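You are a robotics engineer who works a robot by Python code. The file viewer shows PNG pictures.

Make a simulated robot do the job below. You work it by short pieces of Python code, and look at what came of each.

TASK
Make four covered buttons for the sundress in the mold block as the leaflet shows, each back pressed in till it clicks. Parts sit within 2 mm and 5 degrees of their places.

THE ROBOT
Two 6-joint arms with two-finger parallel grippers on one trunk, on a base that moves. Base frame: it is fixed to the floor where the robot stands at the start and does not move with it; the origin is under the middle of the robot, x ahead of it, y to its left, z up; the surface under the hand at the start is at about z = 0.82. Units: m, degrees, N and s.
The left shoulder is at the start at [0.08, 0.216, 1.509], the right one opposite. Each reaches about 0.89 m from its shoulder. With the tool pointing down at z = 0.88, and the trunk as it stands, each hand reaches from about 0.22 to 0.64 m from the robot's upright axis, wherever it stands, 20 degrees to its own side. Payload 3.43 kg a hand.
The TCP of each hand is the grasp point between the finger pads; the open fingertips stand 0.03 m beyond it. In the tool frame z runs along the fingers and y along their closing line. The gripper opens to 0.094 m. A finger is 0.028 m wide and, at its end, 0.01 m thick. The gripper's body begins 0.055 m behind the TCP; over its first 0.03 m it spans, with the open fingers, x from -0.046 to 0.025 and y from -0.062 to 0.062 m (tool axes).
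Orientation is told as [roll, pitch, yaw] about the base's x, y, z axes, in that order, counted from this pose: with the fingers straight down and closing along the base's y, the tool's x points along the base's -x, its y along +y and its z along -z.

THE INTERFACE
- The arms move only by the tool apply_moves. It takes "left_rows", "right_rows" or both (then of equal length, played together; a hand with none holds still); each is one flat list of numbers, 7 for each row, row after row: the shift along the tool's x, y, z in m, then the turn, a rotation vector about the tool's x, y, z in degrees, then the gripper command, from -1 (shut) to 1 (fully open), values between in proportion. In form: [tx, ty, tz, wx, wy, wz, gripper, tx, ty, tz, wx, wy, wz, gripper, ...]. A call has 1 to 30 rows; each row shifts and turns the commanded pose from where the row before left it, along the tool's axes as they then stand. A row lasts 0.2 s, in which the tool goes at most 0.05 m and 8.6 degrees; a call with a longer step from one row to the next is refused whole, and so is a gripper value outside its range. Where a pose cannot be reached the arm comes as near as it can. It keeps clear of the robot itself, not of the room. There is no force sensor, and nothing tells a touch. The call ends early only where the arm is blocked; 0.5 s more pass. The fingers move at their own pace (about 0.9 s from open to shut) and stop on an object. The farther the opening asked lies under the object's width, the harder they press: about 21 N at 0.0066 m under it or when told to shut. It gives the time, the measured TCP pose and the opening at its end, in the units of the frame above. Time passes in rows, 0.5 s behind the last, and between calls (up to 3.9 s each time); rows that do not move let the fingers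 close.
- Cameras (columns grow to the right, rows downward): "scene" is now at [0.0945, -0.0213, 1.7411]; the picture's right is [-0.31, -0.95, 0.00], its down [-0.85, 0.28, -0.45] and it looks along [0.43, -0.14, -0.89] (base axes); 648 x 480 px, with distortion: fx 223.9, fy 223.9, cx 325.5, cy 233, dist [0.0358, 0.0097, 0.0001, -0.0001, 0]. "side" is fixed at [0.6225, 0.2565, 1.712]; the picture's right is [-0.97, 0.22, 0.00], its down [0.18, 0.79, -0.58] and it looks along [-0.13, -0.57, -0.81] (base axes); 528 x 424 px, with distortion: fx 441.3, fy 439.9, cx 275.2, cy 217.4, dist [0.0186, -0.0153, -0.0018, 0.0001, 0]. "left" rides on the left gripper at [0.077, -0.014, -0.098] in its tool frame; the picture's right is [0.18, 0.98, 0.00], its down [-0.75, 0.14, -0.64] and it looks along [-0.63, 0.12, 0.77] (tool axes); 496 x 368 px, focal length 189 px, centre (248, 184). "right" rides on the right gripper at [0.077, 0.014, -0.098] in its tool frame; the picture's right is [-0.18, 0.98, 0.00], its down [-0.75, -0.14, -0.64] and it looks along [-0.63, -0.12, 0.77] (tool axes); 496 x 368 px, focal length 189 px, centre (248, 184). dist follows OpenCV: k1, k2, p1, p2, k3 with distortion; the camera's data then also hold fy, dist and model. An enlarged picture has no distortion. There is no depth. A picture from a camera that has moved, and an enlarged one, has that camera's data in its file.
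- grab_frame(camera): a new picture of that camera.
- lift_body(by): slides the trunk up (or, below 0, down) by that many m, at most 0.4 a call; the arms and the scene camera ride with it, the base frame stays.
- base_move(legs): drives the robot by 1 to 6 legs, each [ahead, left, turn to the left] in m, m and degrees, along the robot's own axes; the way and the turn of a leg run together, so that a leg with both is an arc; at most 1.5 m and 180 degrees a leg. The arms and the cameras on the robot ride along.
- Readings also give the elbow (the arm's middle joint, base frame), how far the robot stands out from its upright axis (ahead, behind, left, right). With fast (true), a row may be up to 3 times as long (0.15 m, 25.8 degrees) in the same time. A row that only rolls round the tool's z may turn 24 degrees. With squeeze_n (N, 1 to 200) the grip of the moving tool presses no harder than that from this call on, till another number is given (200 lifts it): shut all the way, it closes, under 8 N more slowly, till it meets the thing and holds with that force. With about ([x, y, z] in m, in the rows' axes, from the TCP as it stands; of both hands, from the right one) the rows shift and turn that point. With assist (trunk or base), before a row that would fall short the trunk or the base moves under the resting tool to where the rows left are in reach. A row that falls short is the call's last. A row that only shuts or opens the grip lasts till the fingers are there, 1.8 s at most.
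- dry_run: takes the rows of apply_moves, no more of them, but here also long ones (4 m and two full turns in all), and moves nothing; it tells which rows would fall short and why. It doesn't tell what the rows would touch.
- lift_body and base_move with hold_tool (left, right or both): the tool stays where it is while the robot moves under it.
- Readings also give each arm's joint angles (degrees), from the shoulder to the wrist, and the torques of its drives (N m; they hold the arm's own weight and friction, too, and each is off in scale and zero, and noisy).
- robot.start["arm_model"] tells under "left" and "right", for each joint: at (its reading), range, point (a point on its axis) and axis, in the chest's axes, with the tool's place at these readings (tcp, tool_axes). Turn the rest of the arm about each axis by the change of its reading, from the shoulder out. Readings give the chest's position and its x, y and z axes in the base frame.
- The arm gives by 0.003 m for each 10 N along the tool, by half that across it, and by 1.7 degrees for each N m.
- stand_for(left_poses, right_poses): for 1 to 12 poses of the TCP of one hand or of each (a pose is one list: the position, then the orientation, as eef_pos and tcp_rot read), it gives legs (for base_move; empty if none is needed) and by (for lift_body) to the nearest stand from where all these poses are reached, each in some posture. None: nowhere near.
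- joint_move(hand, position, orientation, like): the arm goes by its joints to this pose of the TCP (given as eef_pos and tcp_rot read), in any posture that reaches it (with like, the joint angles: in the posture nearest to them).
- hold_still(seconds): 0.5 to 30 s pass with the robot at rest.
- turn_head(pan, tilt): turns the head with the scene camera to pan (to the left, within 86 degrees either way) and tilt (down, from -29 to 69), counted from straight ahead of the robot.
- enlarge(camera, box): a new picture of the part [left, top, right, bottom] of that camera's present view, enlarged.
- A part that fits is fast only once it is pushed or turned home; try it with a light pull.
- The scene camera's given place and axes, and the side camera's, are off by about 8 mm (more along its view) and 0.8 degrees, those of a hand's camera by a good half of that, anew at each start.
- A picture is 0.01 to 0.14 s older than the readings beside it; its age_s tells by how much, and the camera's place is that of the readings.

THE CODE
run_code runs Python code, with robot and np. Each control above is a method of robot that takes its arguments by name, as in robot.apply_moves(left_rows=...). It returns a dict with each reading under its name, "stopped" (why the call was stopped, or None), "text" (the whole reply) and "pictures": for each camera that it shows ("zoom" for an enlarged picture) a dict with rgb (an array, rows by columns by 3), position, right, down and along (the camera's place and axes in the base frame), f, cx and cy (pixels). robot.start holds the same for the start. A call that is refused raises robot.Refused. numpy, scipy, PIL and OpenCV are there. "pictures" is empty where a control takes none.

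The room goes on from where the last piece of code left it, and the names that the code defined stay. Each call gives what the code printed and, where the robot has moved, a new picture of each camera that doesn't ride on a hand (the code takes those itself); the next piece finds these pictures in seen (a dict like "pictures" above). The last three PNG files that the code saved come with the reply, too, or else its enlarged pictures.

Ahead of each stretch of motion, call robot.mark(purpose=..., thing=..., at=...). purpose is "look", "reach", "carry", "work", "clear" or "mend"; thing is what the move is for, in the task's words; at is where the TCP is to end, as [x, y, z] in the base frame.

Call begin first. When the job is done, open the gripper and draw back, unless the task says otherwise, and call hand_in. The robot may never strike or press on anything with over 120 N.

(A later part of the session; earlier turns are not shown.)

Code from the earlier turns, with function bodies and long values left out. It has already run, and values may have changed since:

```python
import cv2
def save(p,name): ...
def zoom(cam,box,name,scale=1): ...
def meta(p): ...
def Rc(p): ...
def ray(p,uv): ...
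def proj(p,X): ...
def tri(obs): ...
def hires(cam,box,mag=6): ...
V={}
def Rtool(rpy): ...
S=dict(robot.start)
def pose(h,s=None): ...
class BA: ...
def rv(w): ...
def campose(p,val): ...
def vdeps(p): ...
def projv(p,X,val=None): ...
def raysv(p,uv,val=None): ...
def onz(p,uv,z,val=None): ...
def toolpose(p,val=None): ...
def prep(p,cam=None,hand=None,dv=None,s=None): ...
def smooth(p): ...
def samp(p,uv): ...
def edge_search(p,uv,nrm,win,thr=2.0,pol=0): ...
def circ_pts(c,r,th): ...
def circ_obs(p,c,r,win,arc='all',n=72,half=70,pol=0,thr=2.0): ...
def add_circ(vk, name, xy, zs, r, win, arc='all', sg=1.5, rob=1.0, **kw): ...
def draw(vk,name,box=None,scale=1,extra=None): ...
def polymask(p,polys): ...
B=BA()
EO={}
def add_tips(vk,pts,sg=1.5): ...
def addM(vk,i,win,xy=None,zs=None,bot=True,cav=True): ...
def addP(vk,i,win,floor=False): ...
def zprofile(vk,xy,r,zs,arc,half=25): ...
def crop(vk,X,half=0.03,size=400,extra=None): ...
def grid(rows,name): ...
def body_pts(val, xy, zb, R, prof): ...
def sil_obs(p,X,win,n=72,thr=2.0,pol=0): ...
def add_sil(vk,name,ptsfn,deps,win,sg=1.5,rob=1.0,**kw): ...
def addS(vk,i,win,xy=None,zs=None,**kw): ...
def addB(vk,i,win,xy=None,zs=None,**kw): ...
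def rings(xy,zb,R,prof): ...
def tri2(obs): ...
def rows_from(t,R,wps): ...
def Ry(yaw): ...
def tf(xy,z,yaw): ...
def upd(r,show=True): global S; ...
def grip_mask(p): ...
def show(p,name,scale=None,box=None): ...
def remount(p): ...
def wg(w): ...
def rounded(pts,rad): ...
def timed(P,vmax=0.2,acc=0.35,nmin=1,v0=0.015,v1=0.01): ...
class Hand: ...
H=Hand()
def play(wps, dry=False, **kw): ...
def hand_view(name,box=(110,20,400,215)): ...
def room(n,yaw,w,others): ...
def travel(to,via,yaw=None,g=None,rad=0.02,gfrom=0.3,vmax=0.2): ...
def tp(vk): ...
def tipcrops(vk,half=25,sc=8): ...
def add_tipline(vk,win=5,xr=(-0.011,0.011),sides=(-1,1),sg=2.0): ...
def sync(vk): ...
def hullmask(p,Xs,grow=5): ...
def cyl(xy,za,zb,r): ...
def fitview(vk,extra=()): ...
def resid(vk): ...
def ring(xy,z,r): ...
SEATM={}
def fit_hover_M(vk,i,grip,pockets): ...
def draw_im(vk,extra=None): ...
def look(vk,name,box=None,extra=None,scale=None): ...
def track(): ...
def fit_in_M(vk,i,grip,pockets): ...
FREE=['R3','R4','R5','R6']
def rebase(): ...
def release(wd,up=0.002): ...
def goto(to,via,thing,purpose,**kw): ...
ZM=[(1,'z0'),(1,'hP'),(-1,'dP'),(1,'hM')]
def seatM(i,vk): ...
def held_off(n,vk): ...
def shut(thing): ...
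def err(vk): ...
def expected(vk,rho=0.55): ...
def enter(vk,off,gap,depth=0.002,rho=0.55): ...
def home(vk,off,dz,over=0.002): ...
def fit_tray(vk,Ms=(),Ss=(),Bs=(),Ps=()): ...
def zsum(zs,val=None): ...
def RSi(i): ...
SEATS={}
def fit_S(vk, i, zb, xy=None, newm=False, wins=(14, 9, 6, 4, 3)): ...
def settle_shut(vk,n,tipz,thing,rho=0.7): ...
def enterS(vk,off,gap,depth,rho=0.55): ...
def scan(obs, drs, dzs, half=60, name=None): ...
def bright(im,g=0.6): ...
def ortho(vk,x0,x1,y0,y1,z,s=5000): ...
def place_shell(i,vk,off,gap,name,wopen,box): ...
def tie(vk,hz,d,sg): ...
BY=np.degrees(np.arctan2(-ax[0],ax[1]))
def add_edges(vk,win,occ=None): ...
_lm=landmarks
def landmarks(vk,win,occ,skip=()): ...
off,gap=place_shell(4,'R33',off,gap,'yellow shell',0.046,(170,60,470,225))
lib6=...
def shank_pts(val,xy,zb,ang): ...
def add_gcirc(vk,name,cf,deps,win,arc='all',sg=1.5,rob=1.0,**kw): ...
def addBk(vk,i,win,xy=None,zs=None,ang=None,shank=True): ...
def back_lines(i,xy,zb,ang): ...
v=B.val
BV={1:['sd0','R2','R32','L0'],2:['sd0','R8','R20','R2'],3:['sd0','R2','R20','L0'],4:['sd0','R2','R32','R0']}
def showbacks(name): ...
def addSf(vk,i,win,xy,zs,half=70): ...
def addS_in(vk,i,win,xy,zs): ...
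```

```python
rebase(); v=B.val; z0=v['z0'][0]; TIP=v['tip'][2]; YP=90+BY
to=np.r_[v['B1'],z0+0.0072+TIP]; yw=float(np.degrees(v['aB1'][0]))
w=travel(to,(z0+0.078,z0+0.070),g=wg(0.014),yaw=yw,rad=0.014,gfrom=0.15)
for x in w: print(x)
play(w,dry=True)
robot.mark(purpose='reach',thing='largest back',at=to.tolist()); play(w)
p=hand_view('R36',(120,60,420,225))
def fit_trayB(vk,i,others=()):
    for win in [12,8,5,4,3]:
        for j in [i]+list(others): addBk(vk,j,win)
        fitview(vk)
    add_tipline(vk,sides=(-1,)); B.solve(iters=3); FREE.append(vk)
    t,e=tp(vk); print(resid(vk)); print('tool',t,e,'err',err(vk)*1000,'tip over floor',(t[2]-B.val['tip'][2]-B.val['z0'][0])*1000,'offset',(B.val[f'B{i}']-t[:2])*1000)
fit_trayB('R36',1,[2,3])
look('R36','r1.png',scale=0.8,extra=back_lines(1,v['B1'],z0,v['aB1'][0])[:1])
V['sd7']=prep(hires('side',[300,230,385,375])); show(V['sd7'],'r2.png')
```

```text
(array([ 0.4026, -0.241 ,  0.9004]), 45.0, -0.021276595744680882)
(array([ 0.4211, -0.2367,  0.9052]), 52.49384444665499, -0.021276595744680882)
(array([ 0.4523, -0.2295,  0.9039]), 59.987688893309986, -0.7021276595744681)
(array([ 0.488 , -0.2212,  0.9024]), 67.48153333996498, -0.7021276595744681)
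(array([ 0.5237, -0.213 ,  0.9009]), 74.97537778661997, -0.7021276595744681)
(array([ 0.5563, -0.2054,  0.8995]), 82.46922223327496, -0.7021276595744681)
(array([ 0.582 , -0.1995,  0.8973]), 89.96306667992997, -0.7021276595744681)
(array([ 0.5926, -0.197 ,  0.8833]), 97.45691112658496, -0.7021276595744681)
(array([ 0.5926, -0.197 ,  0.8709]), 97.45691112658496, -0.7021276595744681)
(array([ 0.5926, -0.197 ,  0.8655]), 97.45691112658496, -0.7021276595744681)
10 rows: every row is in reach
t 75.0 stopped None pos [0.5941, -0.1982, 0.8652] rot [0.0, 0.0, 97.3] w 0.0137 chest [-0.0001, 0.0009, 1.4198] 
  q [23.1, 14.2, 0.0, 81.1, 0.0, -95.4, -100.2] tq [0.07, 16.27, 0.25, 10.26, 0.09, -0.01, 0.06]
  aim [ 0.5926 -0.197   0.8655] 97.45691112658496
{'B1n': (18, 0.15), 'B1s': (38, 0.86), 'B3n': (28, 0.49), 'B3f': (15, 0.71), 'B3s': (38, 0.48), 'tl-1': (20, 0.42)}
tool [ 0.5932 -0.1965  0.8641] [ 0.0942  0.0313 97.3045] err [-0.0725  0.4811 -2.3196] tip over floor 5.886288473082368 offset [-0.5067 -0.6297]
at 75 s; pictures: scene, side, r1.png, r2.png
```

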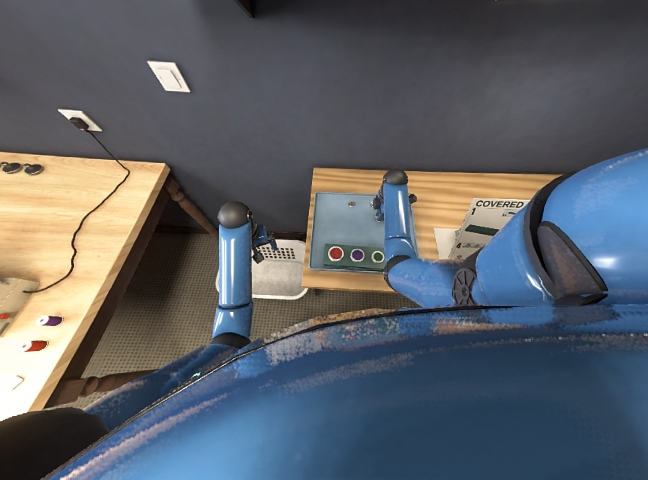

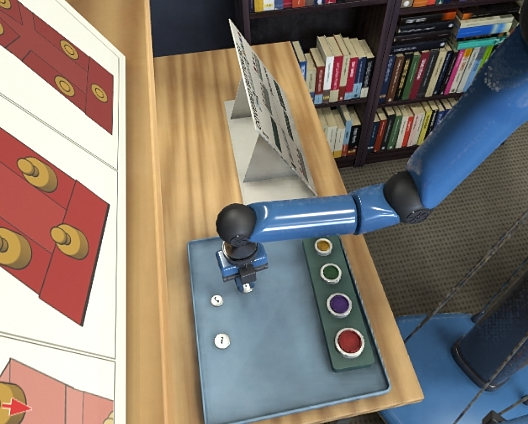

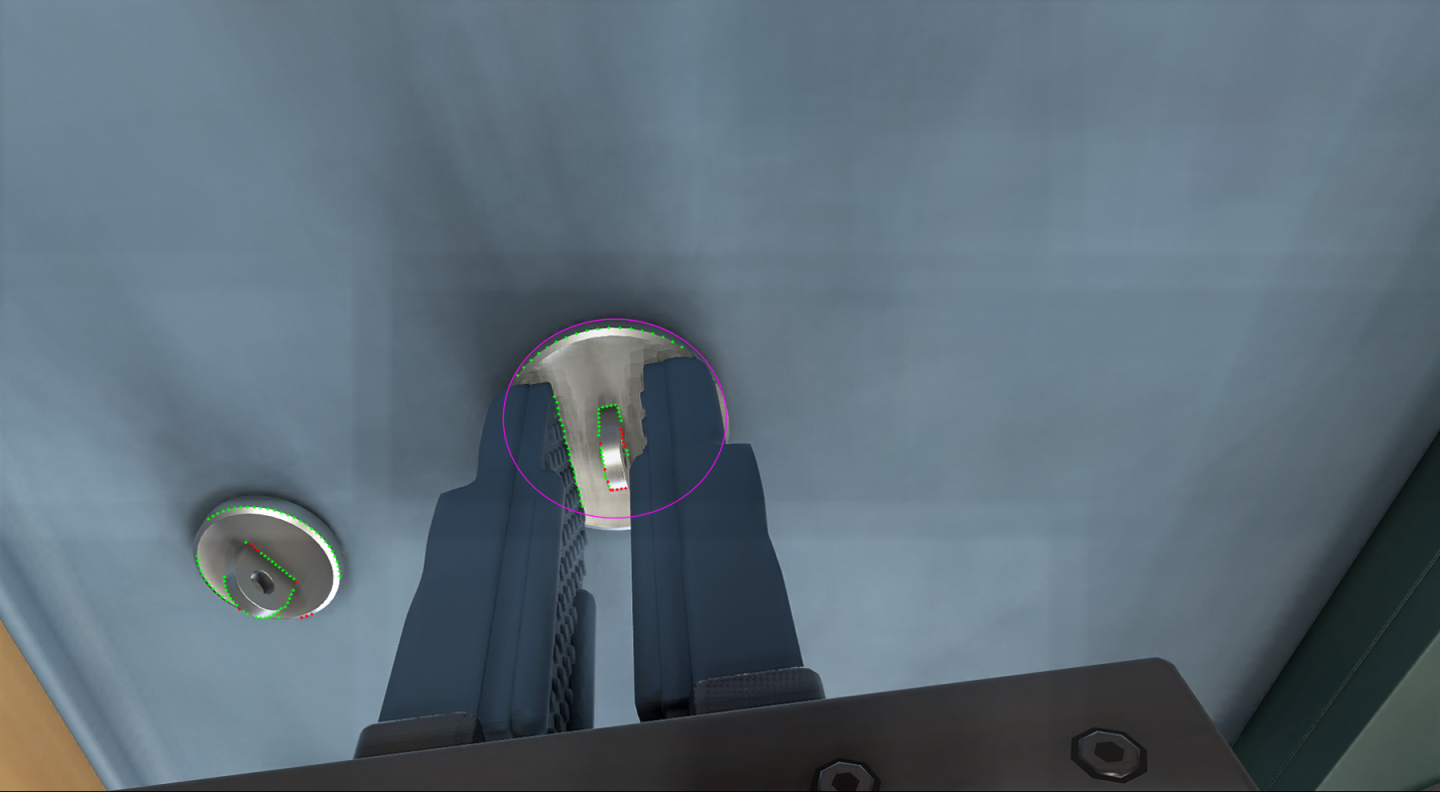

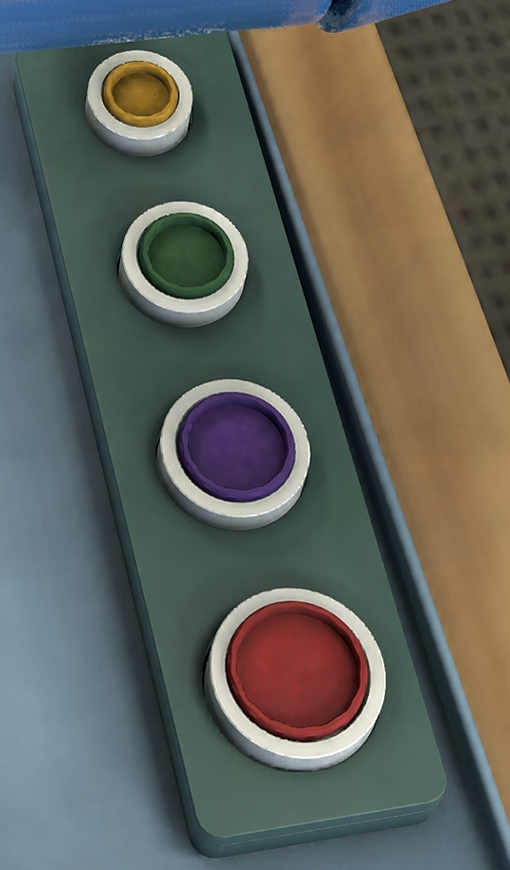

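```python
for win in [4,3]:
    for i in range(1,5):
        xy,zs=SEATS[i]; addSf('sd7',i,win,xy,zs); addS_in('sd7',i,win,xy,zs)
        add_circ('sd7',f'M{i}o',SEATM[i][0],ZM,f'roM{i}',win,pol=-1)
    add_edges('sd7',win); B.solve(iters=3)
for i in range(1,5): xy,zs=SEATS[i]; print(i,'depth',(zsum(zs)-zsum(ZM))*1000,'in mold',(v[xy]-v[SEATM[i][0]])*1000,v[xy]*1000)
print('tip',v['tip'],B.sd['tip'],{k[0]:round(float(np.mean(B.terms[k][1](v))),2) for k in B.terms if k[1]=='tl-1'})
TIP=v['tip'][2]; z0=v['z0'][0]
settle_shut('R36','B1',0.0075,'largest back')
assert 0.0005<S['right_gripper_width']<0.005
rebase(); grip=0.0075+TIP; zt=z0+grip+0.048
def rim(i): return zsum(SEATS[i][1])+0.0089
goto(np.r_[v[SEATS[1][0]],rim(1)+grip+0.003],(zt-0.010,zt),'largest back','carry',rad=0.012,yaw=YP)
p=hand_view('R37',(120,20,400,225)); FREE.append('R37'); show(p,'r1.png',scale=0.9)
V['sd8']=prep(hires('side',[315,305,385,375])); show(V['sd8'],'r2.png',scale=2)
```

```text
1 depth -5.260861605771883 in mold [ 0.1796 -0.5623] [415.3535 -12.8608]
2 depth -5.236886492847925 in mold [-0.3919  0.1088] [410.6583 -93.4748]
3 depth -5.156204209193382 in mold [-0.4232  0.0874] [ 405.6495 -169.5035]
4 depth -5.060216389098371 in mold [-0.0713  0.3837] [ 402.2961 -239.8308]
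tip [0.0136 0.0007 0.0303] [0.0001 0.     0.0004] {'Rf0': 0.05, 'R2': -0.11, 'R3': -0.13, 'R8': 0.06, 'R12': 0.08, 'R16': 0.36, 'R20': -0.23, 'R24': -0.48, 'R28': 0.32, 'R32': 0.13, 'R36': -0.06}
t 75.7 stopped None pos [0.5917, -0.1971, 0.8654] rot [0.0, 0.0, 97.3] w 0.0024 chest [-0.0003, 0.0009, 1.4198] 
  q [23.1, 14.0, 0.0, 81.7, 0.0, -95.7, -100.1] tq [-0.36, 16.87, 0.53, 8.91, 0.07, 0.0, 0.05]
  aim [ 0.5927 -0.1971  0.8657] 97.45691112658496
t 78.4 stopped None pos [0.4141, -0.0117, 0.9054] rot [-0.1, 0.2, 86.6] w 0.0023 chest [-0.0001, 0.0008, 1.4198] 
  q [-11.4, -6.7, 0.0, 113.1, -0.2, -106.4, -55.0] tq [-0.65, 8.73, 0.11, 9.35, 0.0, 0.02, 0.11]
  aim [ 0.4154 -0.0129  0.9046] 86.55740617692524
at 78 s; pictures: scene, side, r1.png, r2.png
```

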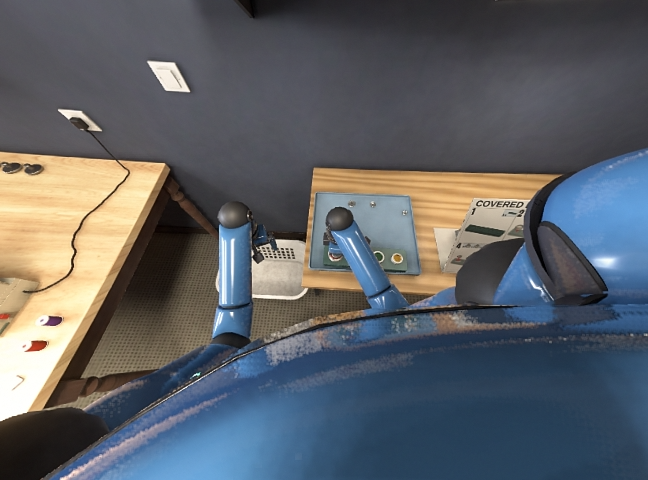

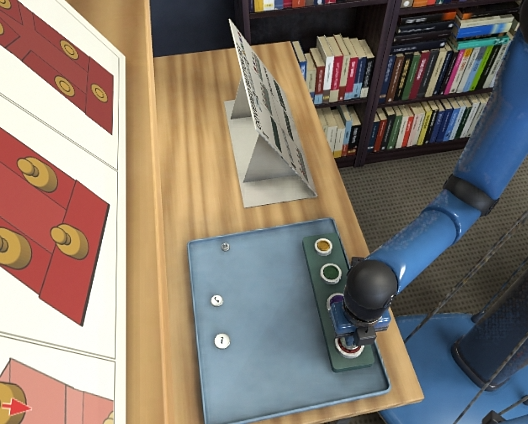

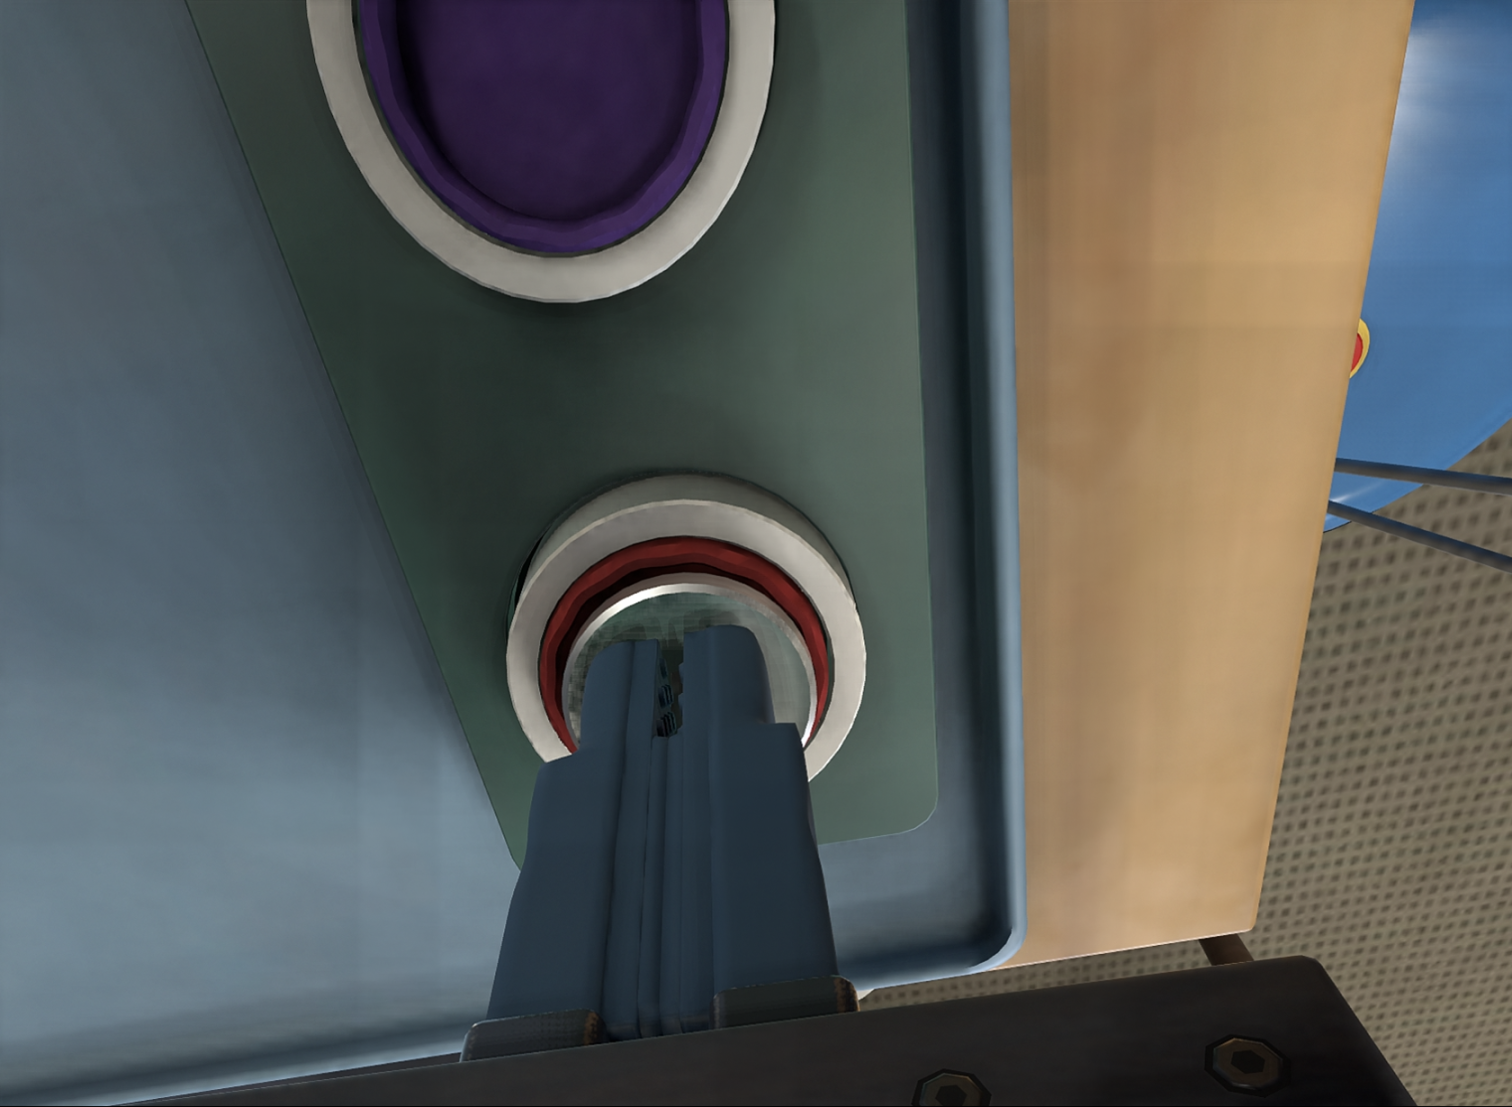

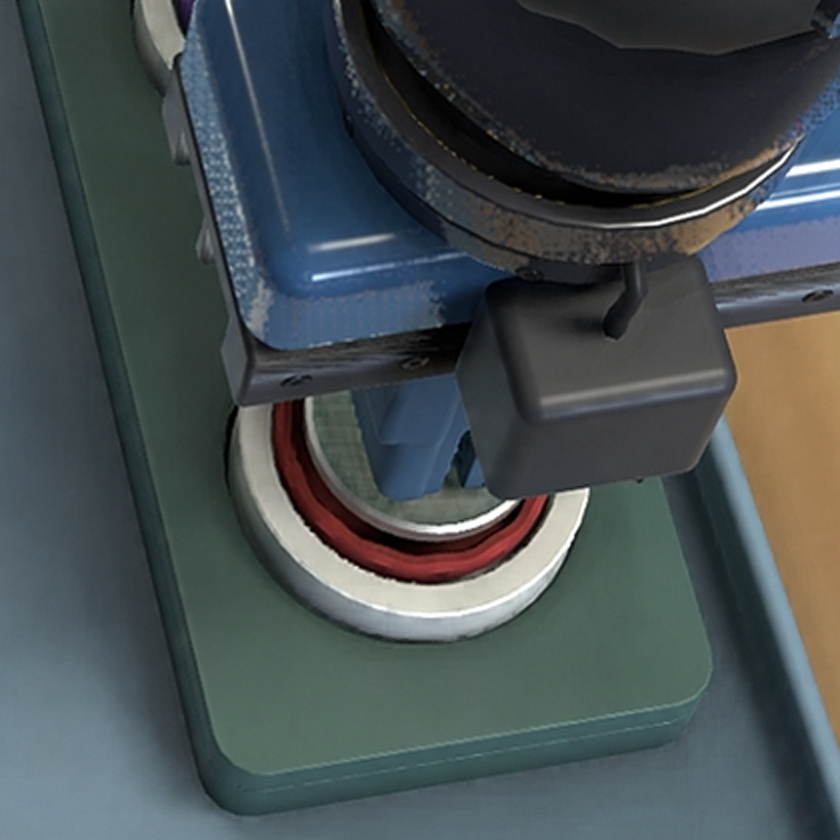

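```python
lib7=r'''
CLOSED=np.array([(588,665),(598,643),(660,636),(685,628),(745,621),(767,648),(777,720),(802,723),(842,978),(862,978),(1330,950),(1440,1107),(100,1107),(460,1030),(488,1020),(538,760),(578,748)])/5.4+[120,20]
def closed_mask(p):
    l=248-p['cx']/6; t=184-p['cy']/6; q=(CLOSED-[l,t])*6; polymask(p,[q,np.array([[-2000,q[12,1]-20],[5000,q[12,1]-160],[5000,5000],[-2000,5000]])]); p['gm']=p['mask'].copy()
def side_mask(p,vk):
    t,R=toolpose(V[vk]); w=V[vk]['w']/2
    bx=lambda xs,ys,zs: t+np.array([(x,y,z) for x in xs for y in ys for z in zs])@R.T
    Xs=[bx((-0.0145,0.0145),(s*(w-0.0005),s*(w+0.0115)),(0.031,0.005)) for s in(-1,1)]+[bx((-0.0145,0.0145),(s*w,s*(w+0.017)),(0.01,-0.06)) for s in(-1,1)]
    Xs+=[bx((-0.025,0.025),(-0.063,0.063),(-0.054,-0.13)),bx((-0.05,-0.02),(-0.019,0.019),(-0.062,-0.12)),bx((-0.045,0.045),(-0.045,0.045),(-0.12,-0.26))]
    p['mask']=hullmask(p,Xs,2); p['gm']=p['mask'].copy()
def RBi(i,val=None): return (val or B.val)['bk'][0]-0.003*(i-1)
def add_held_B(vk,i,win,hx,hz,half=85,bottom=True):
    deps=[hx,hz,'bk']
    add_gcirc(vk,f'B{i}n',lambda val:(np.r_[val[hx],val[hz][0]+val['bk'][2]-val['bk'][1]],RBi(i,val)),deps,win,arc='near',half=half,pol=-1,thr=3,n=110)
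    if bottom: add_gcirc(vk,f'B{i}b',lambda val:(np.r_[val[hx],val[hz][0]+val['bb'][1]],RBi(i,val)-val['bb'][0]),deps+['bb'],win,arc='near',half=min(half,55),pol=-1,thr=1.5,n=110,sg=3)
def shell_marks(vk,win,occ,js):
    p=V[vk]; v=B.val
    for j in js:
        xy,zs=SEATS[j]; p['mask']=p['gm']|hullmask(p,occ,3); addS_in(vk,j,win,xy,zs)
    p['mask']=p['gm']
def fit_B(vk,sk,i,tipb,tsg=0.0006,bottom=True,newm=False,wins=(12,8,5,3,3),xy=None):
    p=V[vk]; v=B.val; hx,hz='h'+vk,'hz'+vk; t,R=toolpose(p); ex=[hx,hz]
    if newm:
        B.add(f'm{i}{vk}',v[SEATM[i][0]],0.0005); SEATM[i]=(f'm{i}{vk}',ZM); ex.append(f'm{i}{vk}')
    for win in wins:
        landmarks(vk,win,[cyl(t[:2],t[2]-v['tip'][2]-tipb,t[2]-v['tip'][2]-tipb+0.004,RBi(i))]); fitview(vk,ex[2:])
    t,R=toolpose(p)
    B.add(hx,t[:2]+(0 if xy is None else xy),0.002); B.add(hz,t[2]-v['tip'][2]-tipb,0.003)
    tie(vk,hz,tipb,tsg)
    ay=R[:2,1]; B.terms[(vk,'mid')]=([p['dv'],hx],lambda val: np.array([(val[hx]-toolpose(p,val)[0][:2])@ay*1000]),0.2,100.)
    if sk: side_mask(V[sk],vk)
    ks=[vk]+([sk] if sk else [])
    for win in (6,4,3,2.5):
        for k in ks:
            w=win if k==vk else max(2,win*0.5)
            V[k]['mask']=V[k]['gm']; add_held_B(k,i,w,hx,hz,bottom=bottom and win<4)
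            if k==sk: landmarks(k,max(w,2.5),[cyl(v[hx],v[hz][0],v[hz][0]+0.004,RBi(i))])
        B.solve(free=[p['dv']]+ex,keys=[k for k in B.terms if k[0] in ks],iters=4)
    B.solve(iters=2)
    t,e=tp(vk); off=v[SEATS[i][0]]-v[hx]; gap=v[hz][0]-rim(i)
    for k in ks: print(k,resid(k))
    print('tool',t,e,'err',err(vk)*1000)
    print('rel tool mm',(v[hx]-t[:2])*1000,'tip over back bottom',(t[2]-v['tip'][2]-v[hz][0])*1000,'sd',B.sd[hx]*1000,B.sd[hz]*1000)
    print('to shell mm',off*1000,'bottom over rim mm',gap*1000,'bottom over mold top',(v[hz][0]-zsum(ZM))*1000); return off,gap
def crop2(vk,X,half,size,extra=None,dots=True,g=0.75):
    p=V[vk]; keep=p['rgb']; p['rgb']=bright(keep,g); im=crop(vk,X,half,size,extra); p['rgb']=keep
    c=projv(p,X); t,R=campose(p,B.val); sc=size/(2*p['f']/((X-t)@R[:,2])*half)
    if dots:
        for (k,n),(e,*_) in EO.items():
            if k==vk and (k,n) in B.terms:
                for q,rr in zip((e-c)*sc+size/2-0.5,B.terms[(k,n)][1](B.val)): cv2.circle(im,(int(q[0]*16),int(q[1]*16)),22,(0,255,0) if abs(rr)<1.2 else (255,0,0),-1,cv2.LINE_AA,4)
    return im
'''
exec(lib7)
B.add('bb',[0.0,0.0005],[1e-5,0.0006])
closed_mask(V['R37'])
off,gap=fit_B('R37','sd8',1,0.0075,tsg=0.001); print(v['bb'])
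X=np.r_[v['hR37'],v['hzR37']]
grid([[crop2('R37',X,0.036,750),crop2('sd8',X,0.036,750)]],'r1.png')
```

```text
R37 {'M1o': (50, 0.22), 'M2o': (39, 0.17), 'e_fars': (42, 0.16), 'e_nears': (22, 0.19), 'tie': (1, 0.0), 'mid': (1, 0.07), 'B1n': (46, 0.51), 'B1b': (33, 0.27)}
sd8 {'B1n': (32, 0.1), 'M1o': (33, 0.16), 'e_farv': (21, 0.09), 'e_ltv': (20, 0.11), 'B1b': (29, 0.22)}
tool [ 0.4145 -0.0129  0.9041] [-0.0935  0.1807 86.5717] err [-1.5462 -0.1399 -1.4786]
rel tool mm [ 0.0512 -0.3068] tip over back bottom 7.502108681519681 sd [0.1247 0.1179] [0.428]
to shell mm [0.8295 0.3682] bottom over rim mm 2.4568934425053257 bottom over mold top 6.097608325641324
[-0.     -0.0003]
at 78 s; pictures: r1.png
```

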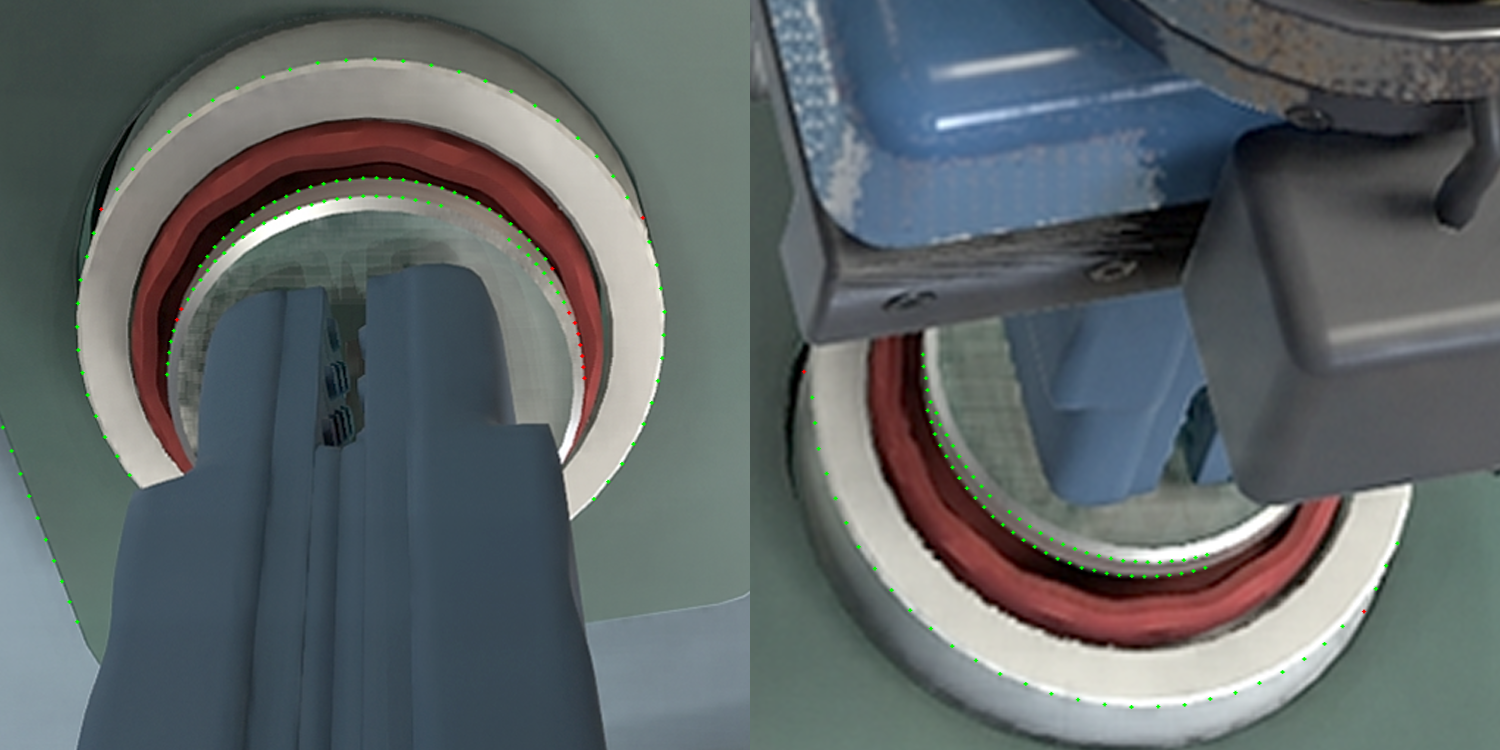

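```python
enterS('R37',off,gap,0.0022)
def two_views(n,i,sbox=None):
    vk,sk=f'R{n}',f's{n}'; p=hand_view(vk,(150,20,370,215)); closed_mask(p)
    c=projv(V['sd0'],np.r_[B.val[f'P{i}'],zsum(ZM)])/6+[192,228]
    V[sk]=prep(hires('side',[c[0]-43,c[1]-36,c[0]+43,c[1]+32])); return vk,sk
def pair(vk,sk,name='r1.png',half=0.036):
    X=np.r_[B.val['h'+vk],B.val['hz'+vk]]; grid([[crop2(vk,X,half,750),crop2(sk,X,half,750)]],name)
vk,sk=two_views(38,1)
off,gap=fit_B(vk,sk,1,0.0075,bottom=False,newm=True,xy=np.array([0,-0.0003])); pair(vk,sk)
```

```text
t 79.3 stopped None pos [0.4151, -0.0117, 0.9005] rot [-0.2, 0.2, 86.6] w 0.0023 chest [-0.0003, 0.0009, 1.4198] 
  q [-11.3, -6.6, 0.0, 112.1, -0.3, -105.5, -55.1] tq [-0.53, 7.81, 0.34, 9.75, 0.06, 0.05, 0.03]
  aim [ 0.4153 -0.0126  0.8994] 86.55740617692524
R38 {'M1o': (50, 0.17), 'M2o': (38, 0.13), 'e_fars': (42, 0.1), 'e_nears': (19, 0.25), 'tie': (1, 0.02), 'mid': (1, 0.12), 'B1n': (51, 0.31)}
s38 {'B1n': (32, 0.17), 'M1o': (29, 0.2), 'e_farv': (19, 0.03), 'e_ltv': (20, 0.23)}
tool [ 0.4157 -0.0122  0.8993] [-0.183   0.2297 86.5792] err [-0.7516  0.2491 -1.3778]
rel tool mm [ 0.1051 -0.334 ] tip over back bottom 7.524065830307292 sd [0.1225 0.1186] [0.4226]
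to shell mm [-0.4912 -0.3563] bottom over rim mm -2.364512181438183 bottom over mold top 1.2835347190462976
at 79 s; pictures: scene, side, r1.png
```

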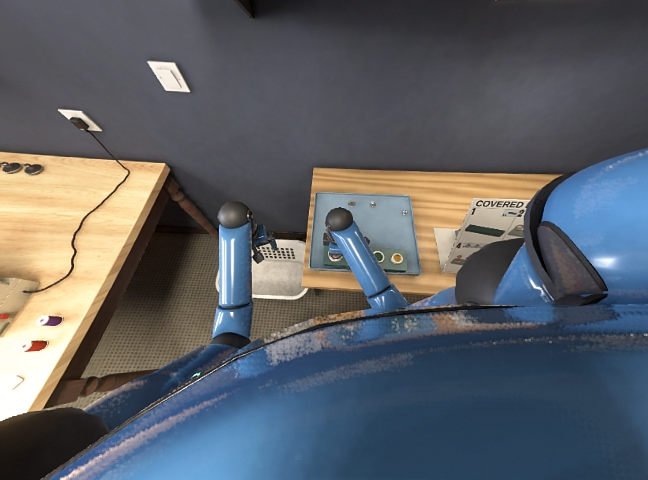

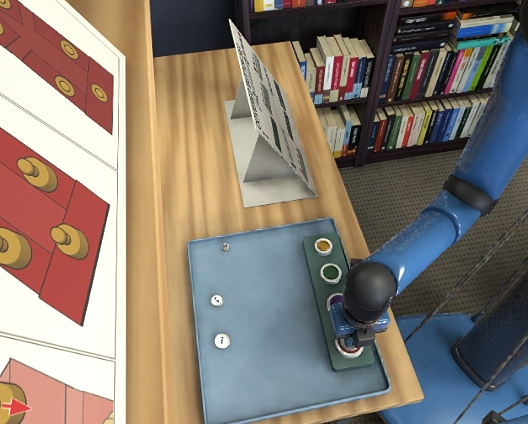

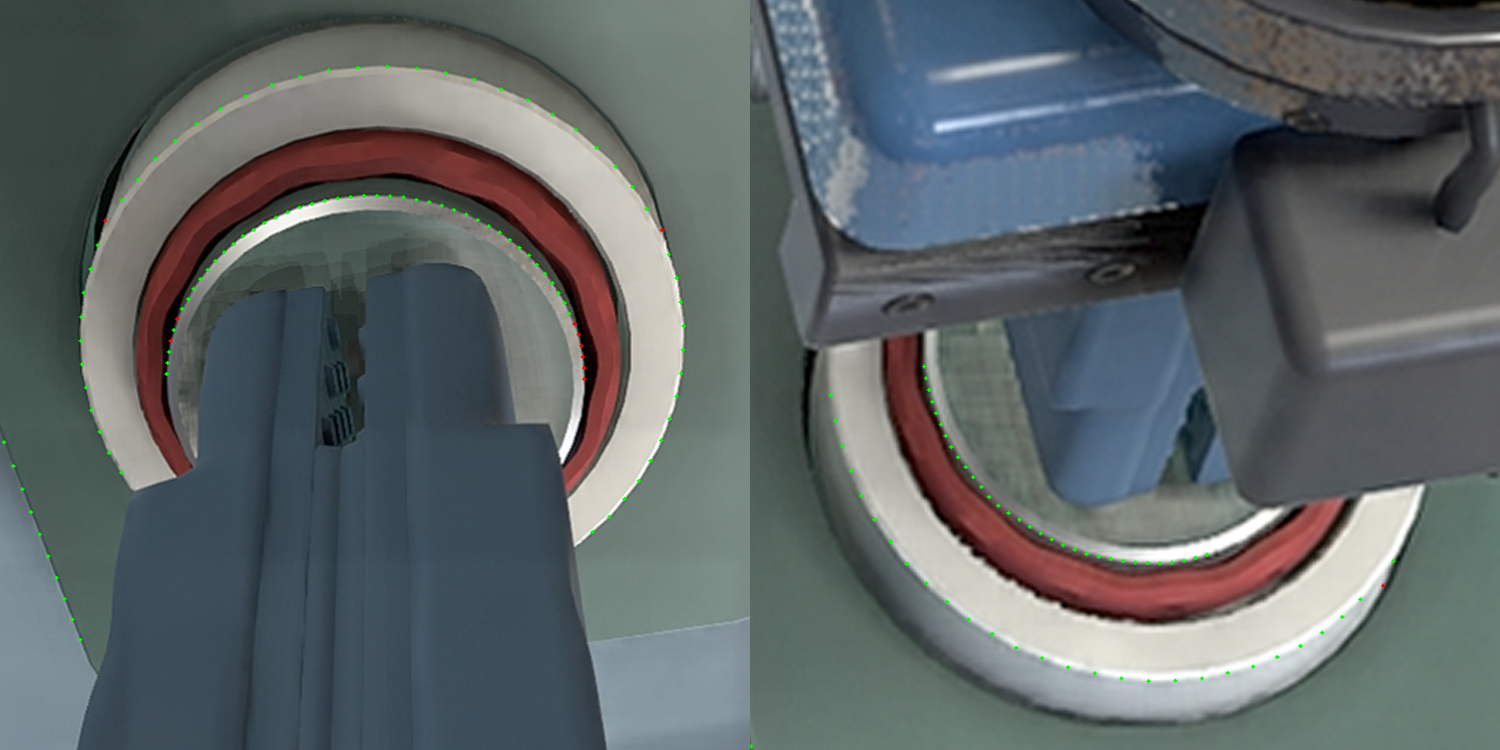

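```python
def press(vk,off,dz,over,thing,fr=(0.2,0.45,0.7,0.9,1.0)):
    expected(vk); a=tp(vk)[0]; tgt=np.r_[a[:2]+off,a[2]-dz-over]; s=H.t.copy()
    robot.mark(purpose='work',thing=thing,at=[float(tgt[0]),float(tgt[1]),float(a[2]-dz)])
    return play([(s+(tgt-s)*np.array([1,1,f]),H.yaw,H.g) for f in fr])
press('R38',off*0.7,0.00485+gap,0.0075,'largest back')
vk,sk=two_views(39,1)
off,gap=fit_B(vk,sk,1,0.0075,tsg=0.002,bottom=False,newm=True,xy=np.array([0,-0.0003])); pair(vk,sk)
```

```text
t 80.6 stopped None pos [0.4157, -0.0116, 0.8971] rot [-0.3, 0.2, 86.6] w 0.0024 chest [-0.0026, -0.0001, 1.4192] 
  q [-11.4, -6.6, 0.0, 111.5, -0.3, -104.7, -55.0] tq [-0.79, 3.5, 0.0, 2.4, 0.24, 0.4, 0.06]
  aim [ 0.4153 -0.0124  0.8893] 86.55740617692524
R39 {'M1o': (50, 0.2), 'M2o': (37, 0.12), 'tie': (1, 0.88), 'mid': (1, 0.19), 'B1n': (51, 0.34)}
s39 {'B1n': (31, 0.14), 'M1o': (29, 0.31), 'e_farv': (18, 0.04), 'e_ltv': (20, 0.21)}
tool [ 0.4154 -0.0119  0.8964] [-0.336   0.1369 86.5643] err [-0.6622  0.5953  5.8344]
rel tool mm [ 0.1661 -0.3687] tip over back bottom 6.6225260182397605 sd [0.1227 0.1196] [0.4253]
to shell mm [-0.2708 -0.5767] bottom over rim mm -4.42247599840051 bottom over mold top -0.7670364961751552
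at 81 s; pictures: scene, side, r1.png
```

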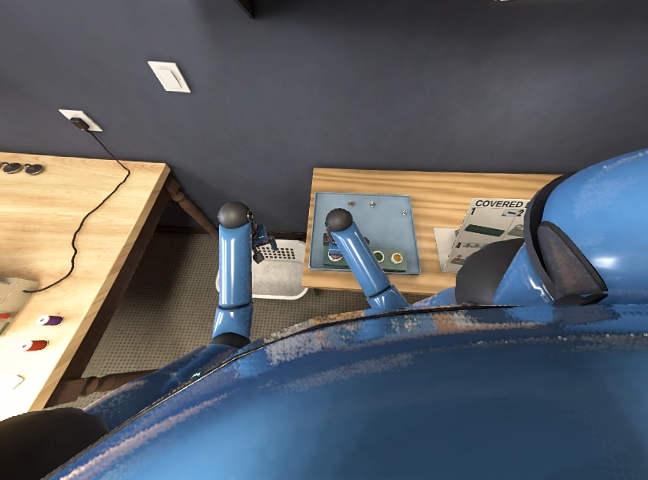

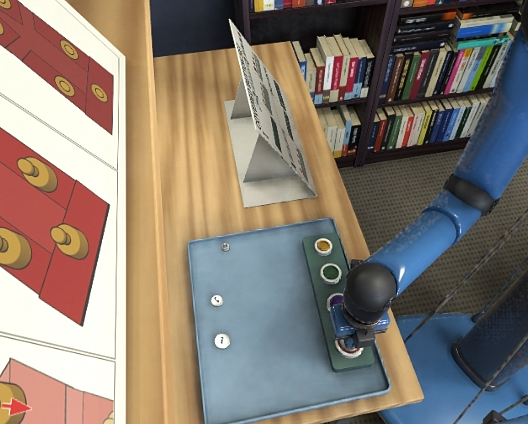

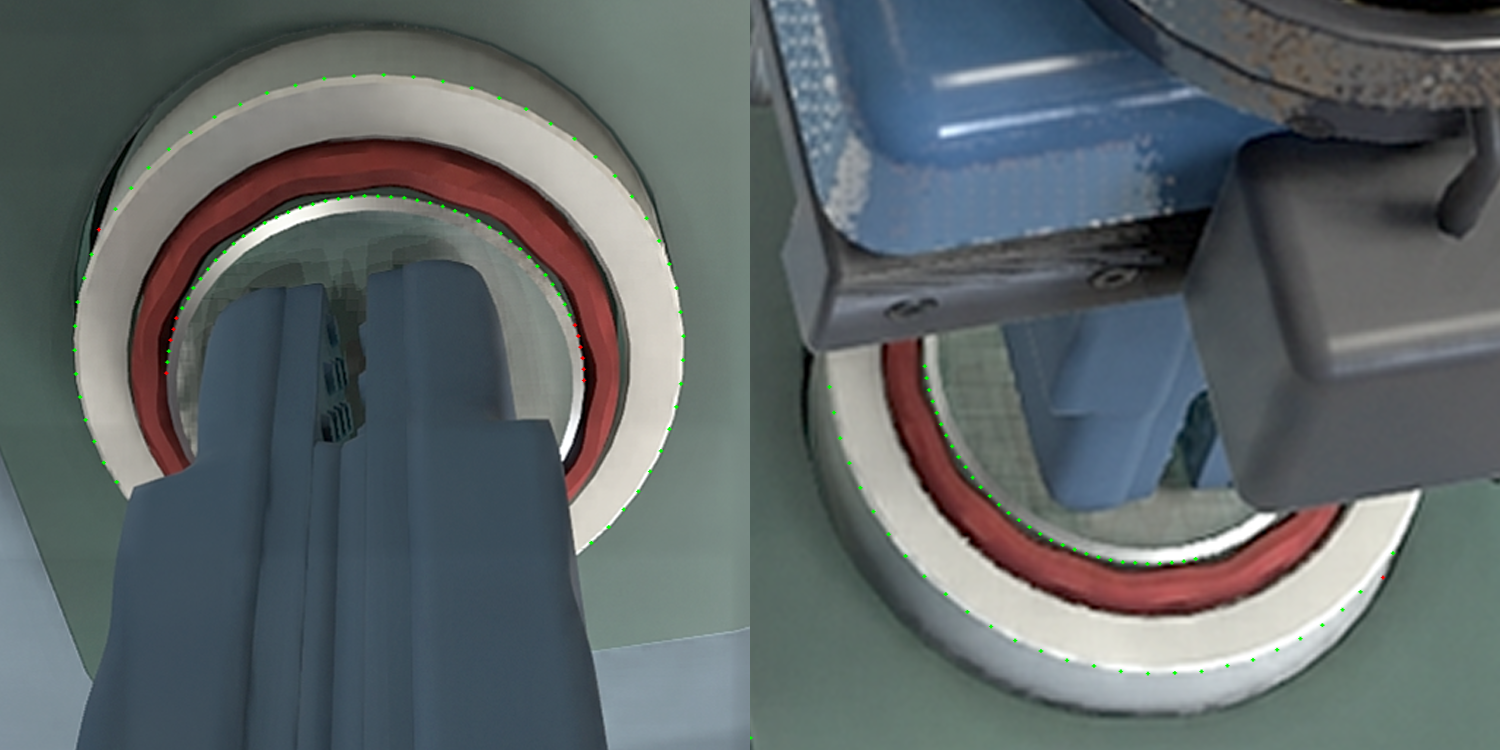

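```python
def pull(vk,up,thing):
    rebase(); a=tp(vk)[0]; s=H.t.copy(); tgt=np.r_[s[:2],a[2]+up]
    robot.mark(purpose='work',thing=thing,at=tgt.tolist())
    return play([(s+(tgt-s)*f,H.yaw,H.g) for f in (0.4,0.75,1.0)])
pull('R39',0.0022,'largest back')
vk,sk=two_views(40,1)
off,gap=fit_B(vk,sk,1,0.0066,tsg=0.001,bottom=False,newm=True,xy=np.array([0,-0.0003]))
X=np.r_[v['hR39'],v['hzR39']]
grid([[crop2(k,X,0.036,750,dots=False) for k in ks] for ks in [('R39','s39'),('R40','s40')]],'r1.png')
```

```text
t 81.7 stopped None pos [0.4158, -0.0115, 0.8995] rot [-0.1, 0.2, 86.6] w 0.0023 chest [0.0017, -0.001, 1.4197] 
  q [-11.4, -6.6, 0.0, 111.8, -0.3, -105.3, -55.0] tq [-0.4, 8.79, 0.17, 10.17, 0.08, -0.08, 0.09]
  aim [ 0.4154 -0.0126  0.8986] 86.55740617692524
R40 {'M1o': (50, 0.17), 'M2o': (37, 0.12), 'e_fars': (42, 0.09), 'e_nears': (18, 0.13), 'tie': (1, 0.28), 'mid': (1, 0.1), 'B1n': (51, 0.37)}
s40 {'B1n': (30, 0.13), 'M1o': (29, 0.12), 'e_farv': (18, 0.04), 'e_ltv': (20, 0.19)}
tool [ 0.4156 -0.0117  0.8973] [-0.1041  0.1932 86.6001] err [-0.4804  0.8491 -2.2379]
rel tool mm [ 0.08   -0.4153] tip over back bottom 6.32376823312697 sd [0.1148 0.1162] [0.4191]
to shell mm [-0.3957 -0.7929] bottom over rim mm -3.2014529919123236 bottom over mold top 0.45910063051213257
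at 82 s; pictures: scene, side, r1.png
```

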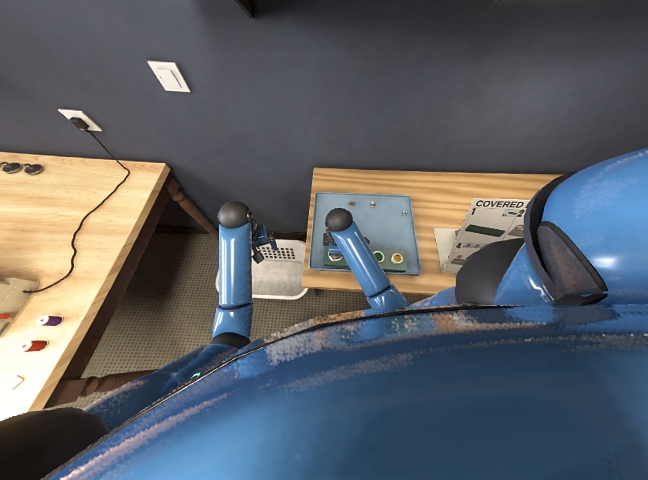

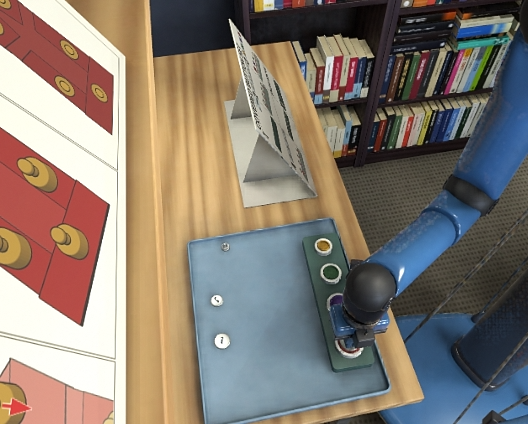

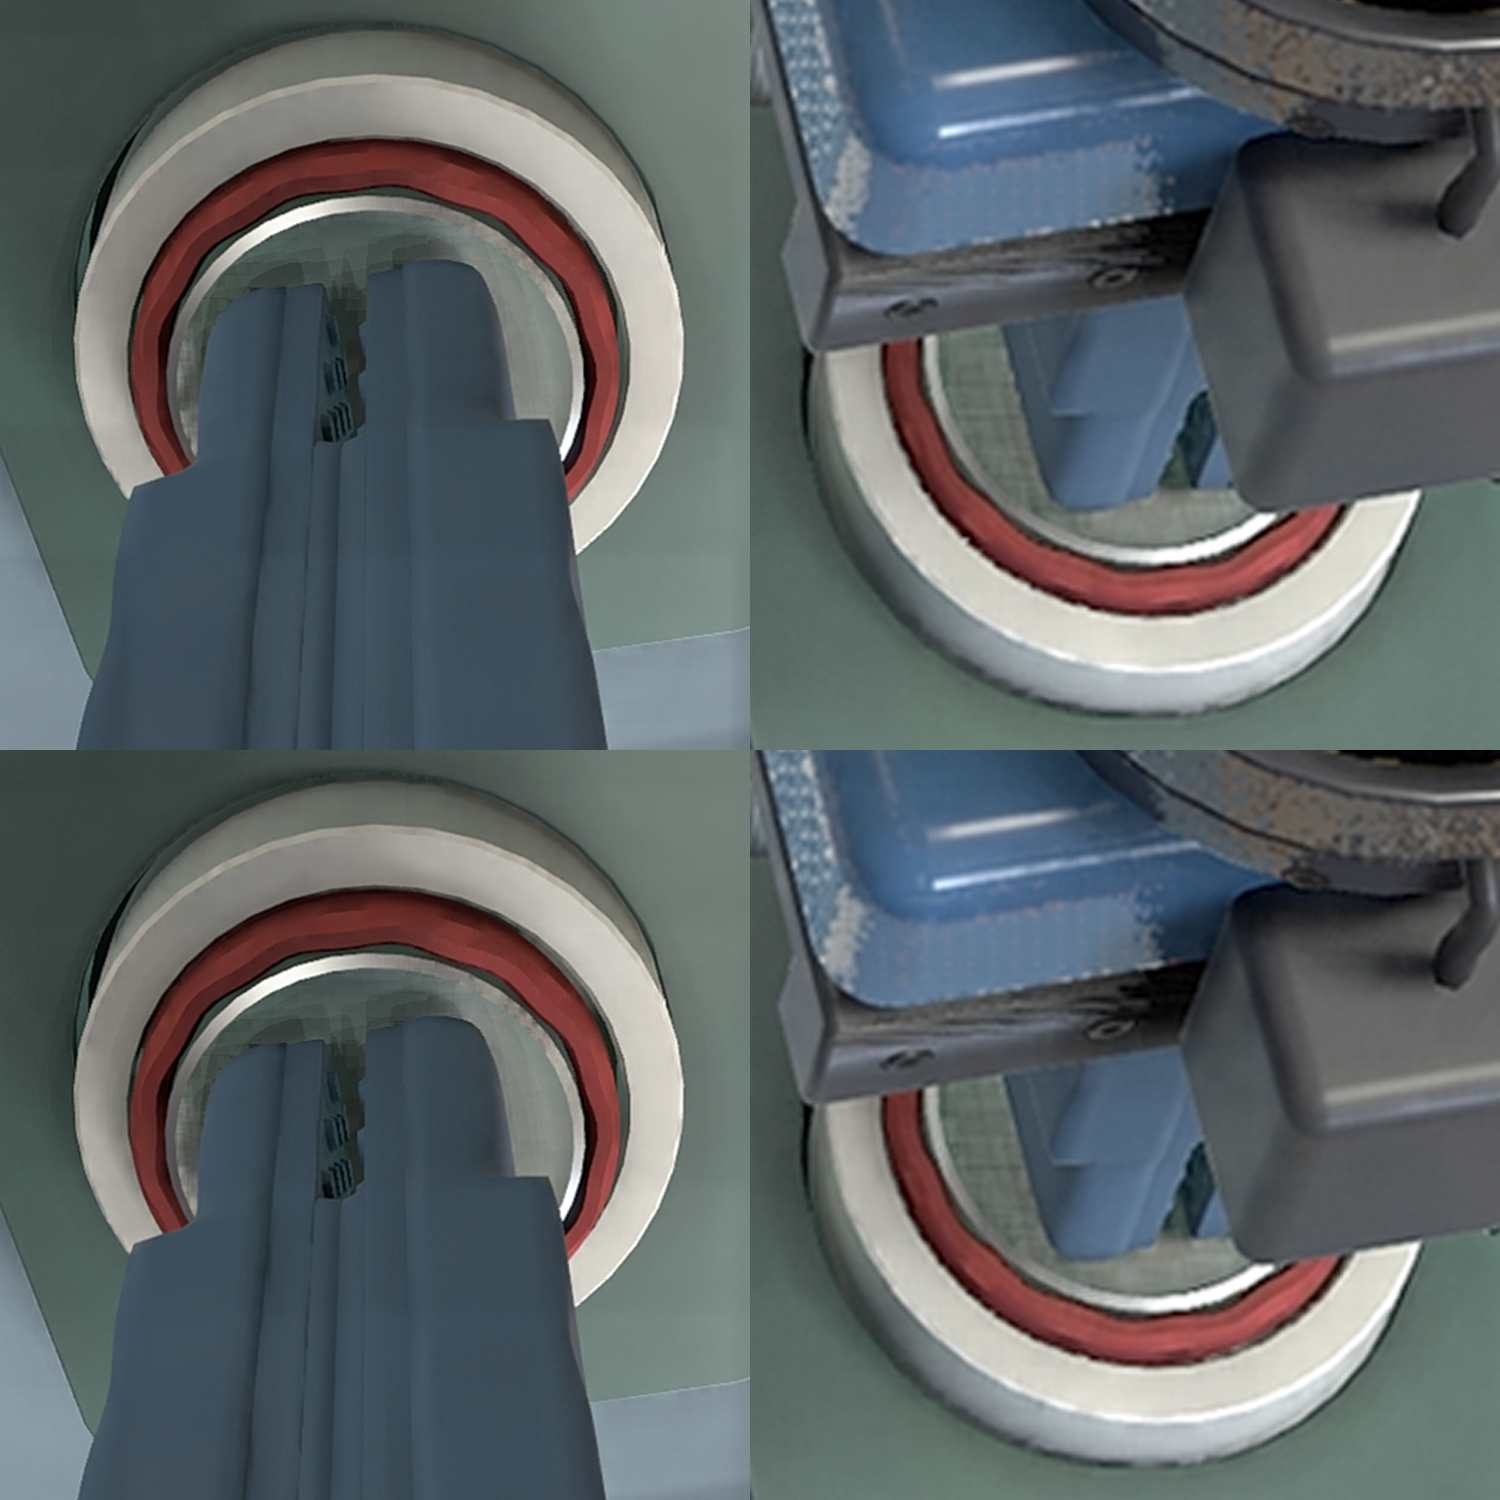

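```python
def set_down(vk,zback,thing,wopen=0.014):
    # zback: height of the back's underside when seated
    expected(vk); a=tp(vk)[0]; dz=B.val['hz'+vk][0]-zback; tgt=np.r_[a[:2],a[2]-dz]
    robot.mark(purpose='carry',thing=thing,at=tgt.tolist())
    play([(tgt-[0,0,0.0004],H.yaw,-1),(tgt-[0,0,0.002],H.yaw,-1)])
    robot.mark(purpose='clear',thing=thing,at=tgt.tolist())
    play([(tgt-[0,0,0.0003],H.yaw,wg(wopen)),(tgt-[0,0,0.0003],H.yaw,wg(wopen))])
ZB1=v['hzR39'][0]+0.0001
set_down('R40',ZB1,'largest back')
vk,sk='R41','s41'; p=hand_view(vk,(150,20,370,215)); V[sk]=prep(hires('side',[305,305,391,373]))
X=np.r_[v['hR39'],v['hzR39']]
p['gm']=p['mask'].copy()
for win in (12,8,5,3): landmarks(vk,win,[]); fitview(vk)
print(tp(vk),err(vk)*1000,tp(vk)[0][2]-TIP-rim(1))
grid([[crop2(k,X,0.036,750,dots=False) for k in (vk,sk)]],'r1.png')
```

```text
t 82.1 stopped None pos [0.4168, -0.0117, 0.8972] rot [-0.2, 0.2, 86.6] w 0.0023 chest [0.0015, -0.001, 1.4199] 
  q [-11.4, -6.6, 0.0, 111.6, -0.3, -104.9, -55.0] tq [-0.3, 7.07, -0.27, 6.82, 0.11, 0.08, 0.01]
  aim [ 0.4156 -0.0117  0.8943] 86.55740617692524
t 82.9 stopped None pos [0.4157, -0.0107, 0.8962] rot [-0.3, 0.1, 86.6] w 0.0139 chest [0.0017, -0.0009, 1.4197] 
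  q [-11.6, -6.5, 0.0, 111.5, -0.3, -104.9, -54.8] tq [-0.52, 8.78, 0.3, 9.73, 0.07, -0.05, 0.01]
  aim [ 0.4156 -0.0117  0.896 ] 86.55740617692524
(array([ 0.4158, -0.0105,  0.8958]), array([-0.2681,  0.1809, 86.6275])) [-0.3255  1.6287 -1.8231] 0.001636659897131687
at 83 s; pictures: scene, side, r1.png
```

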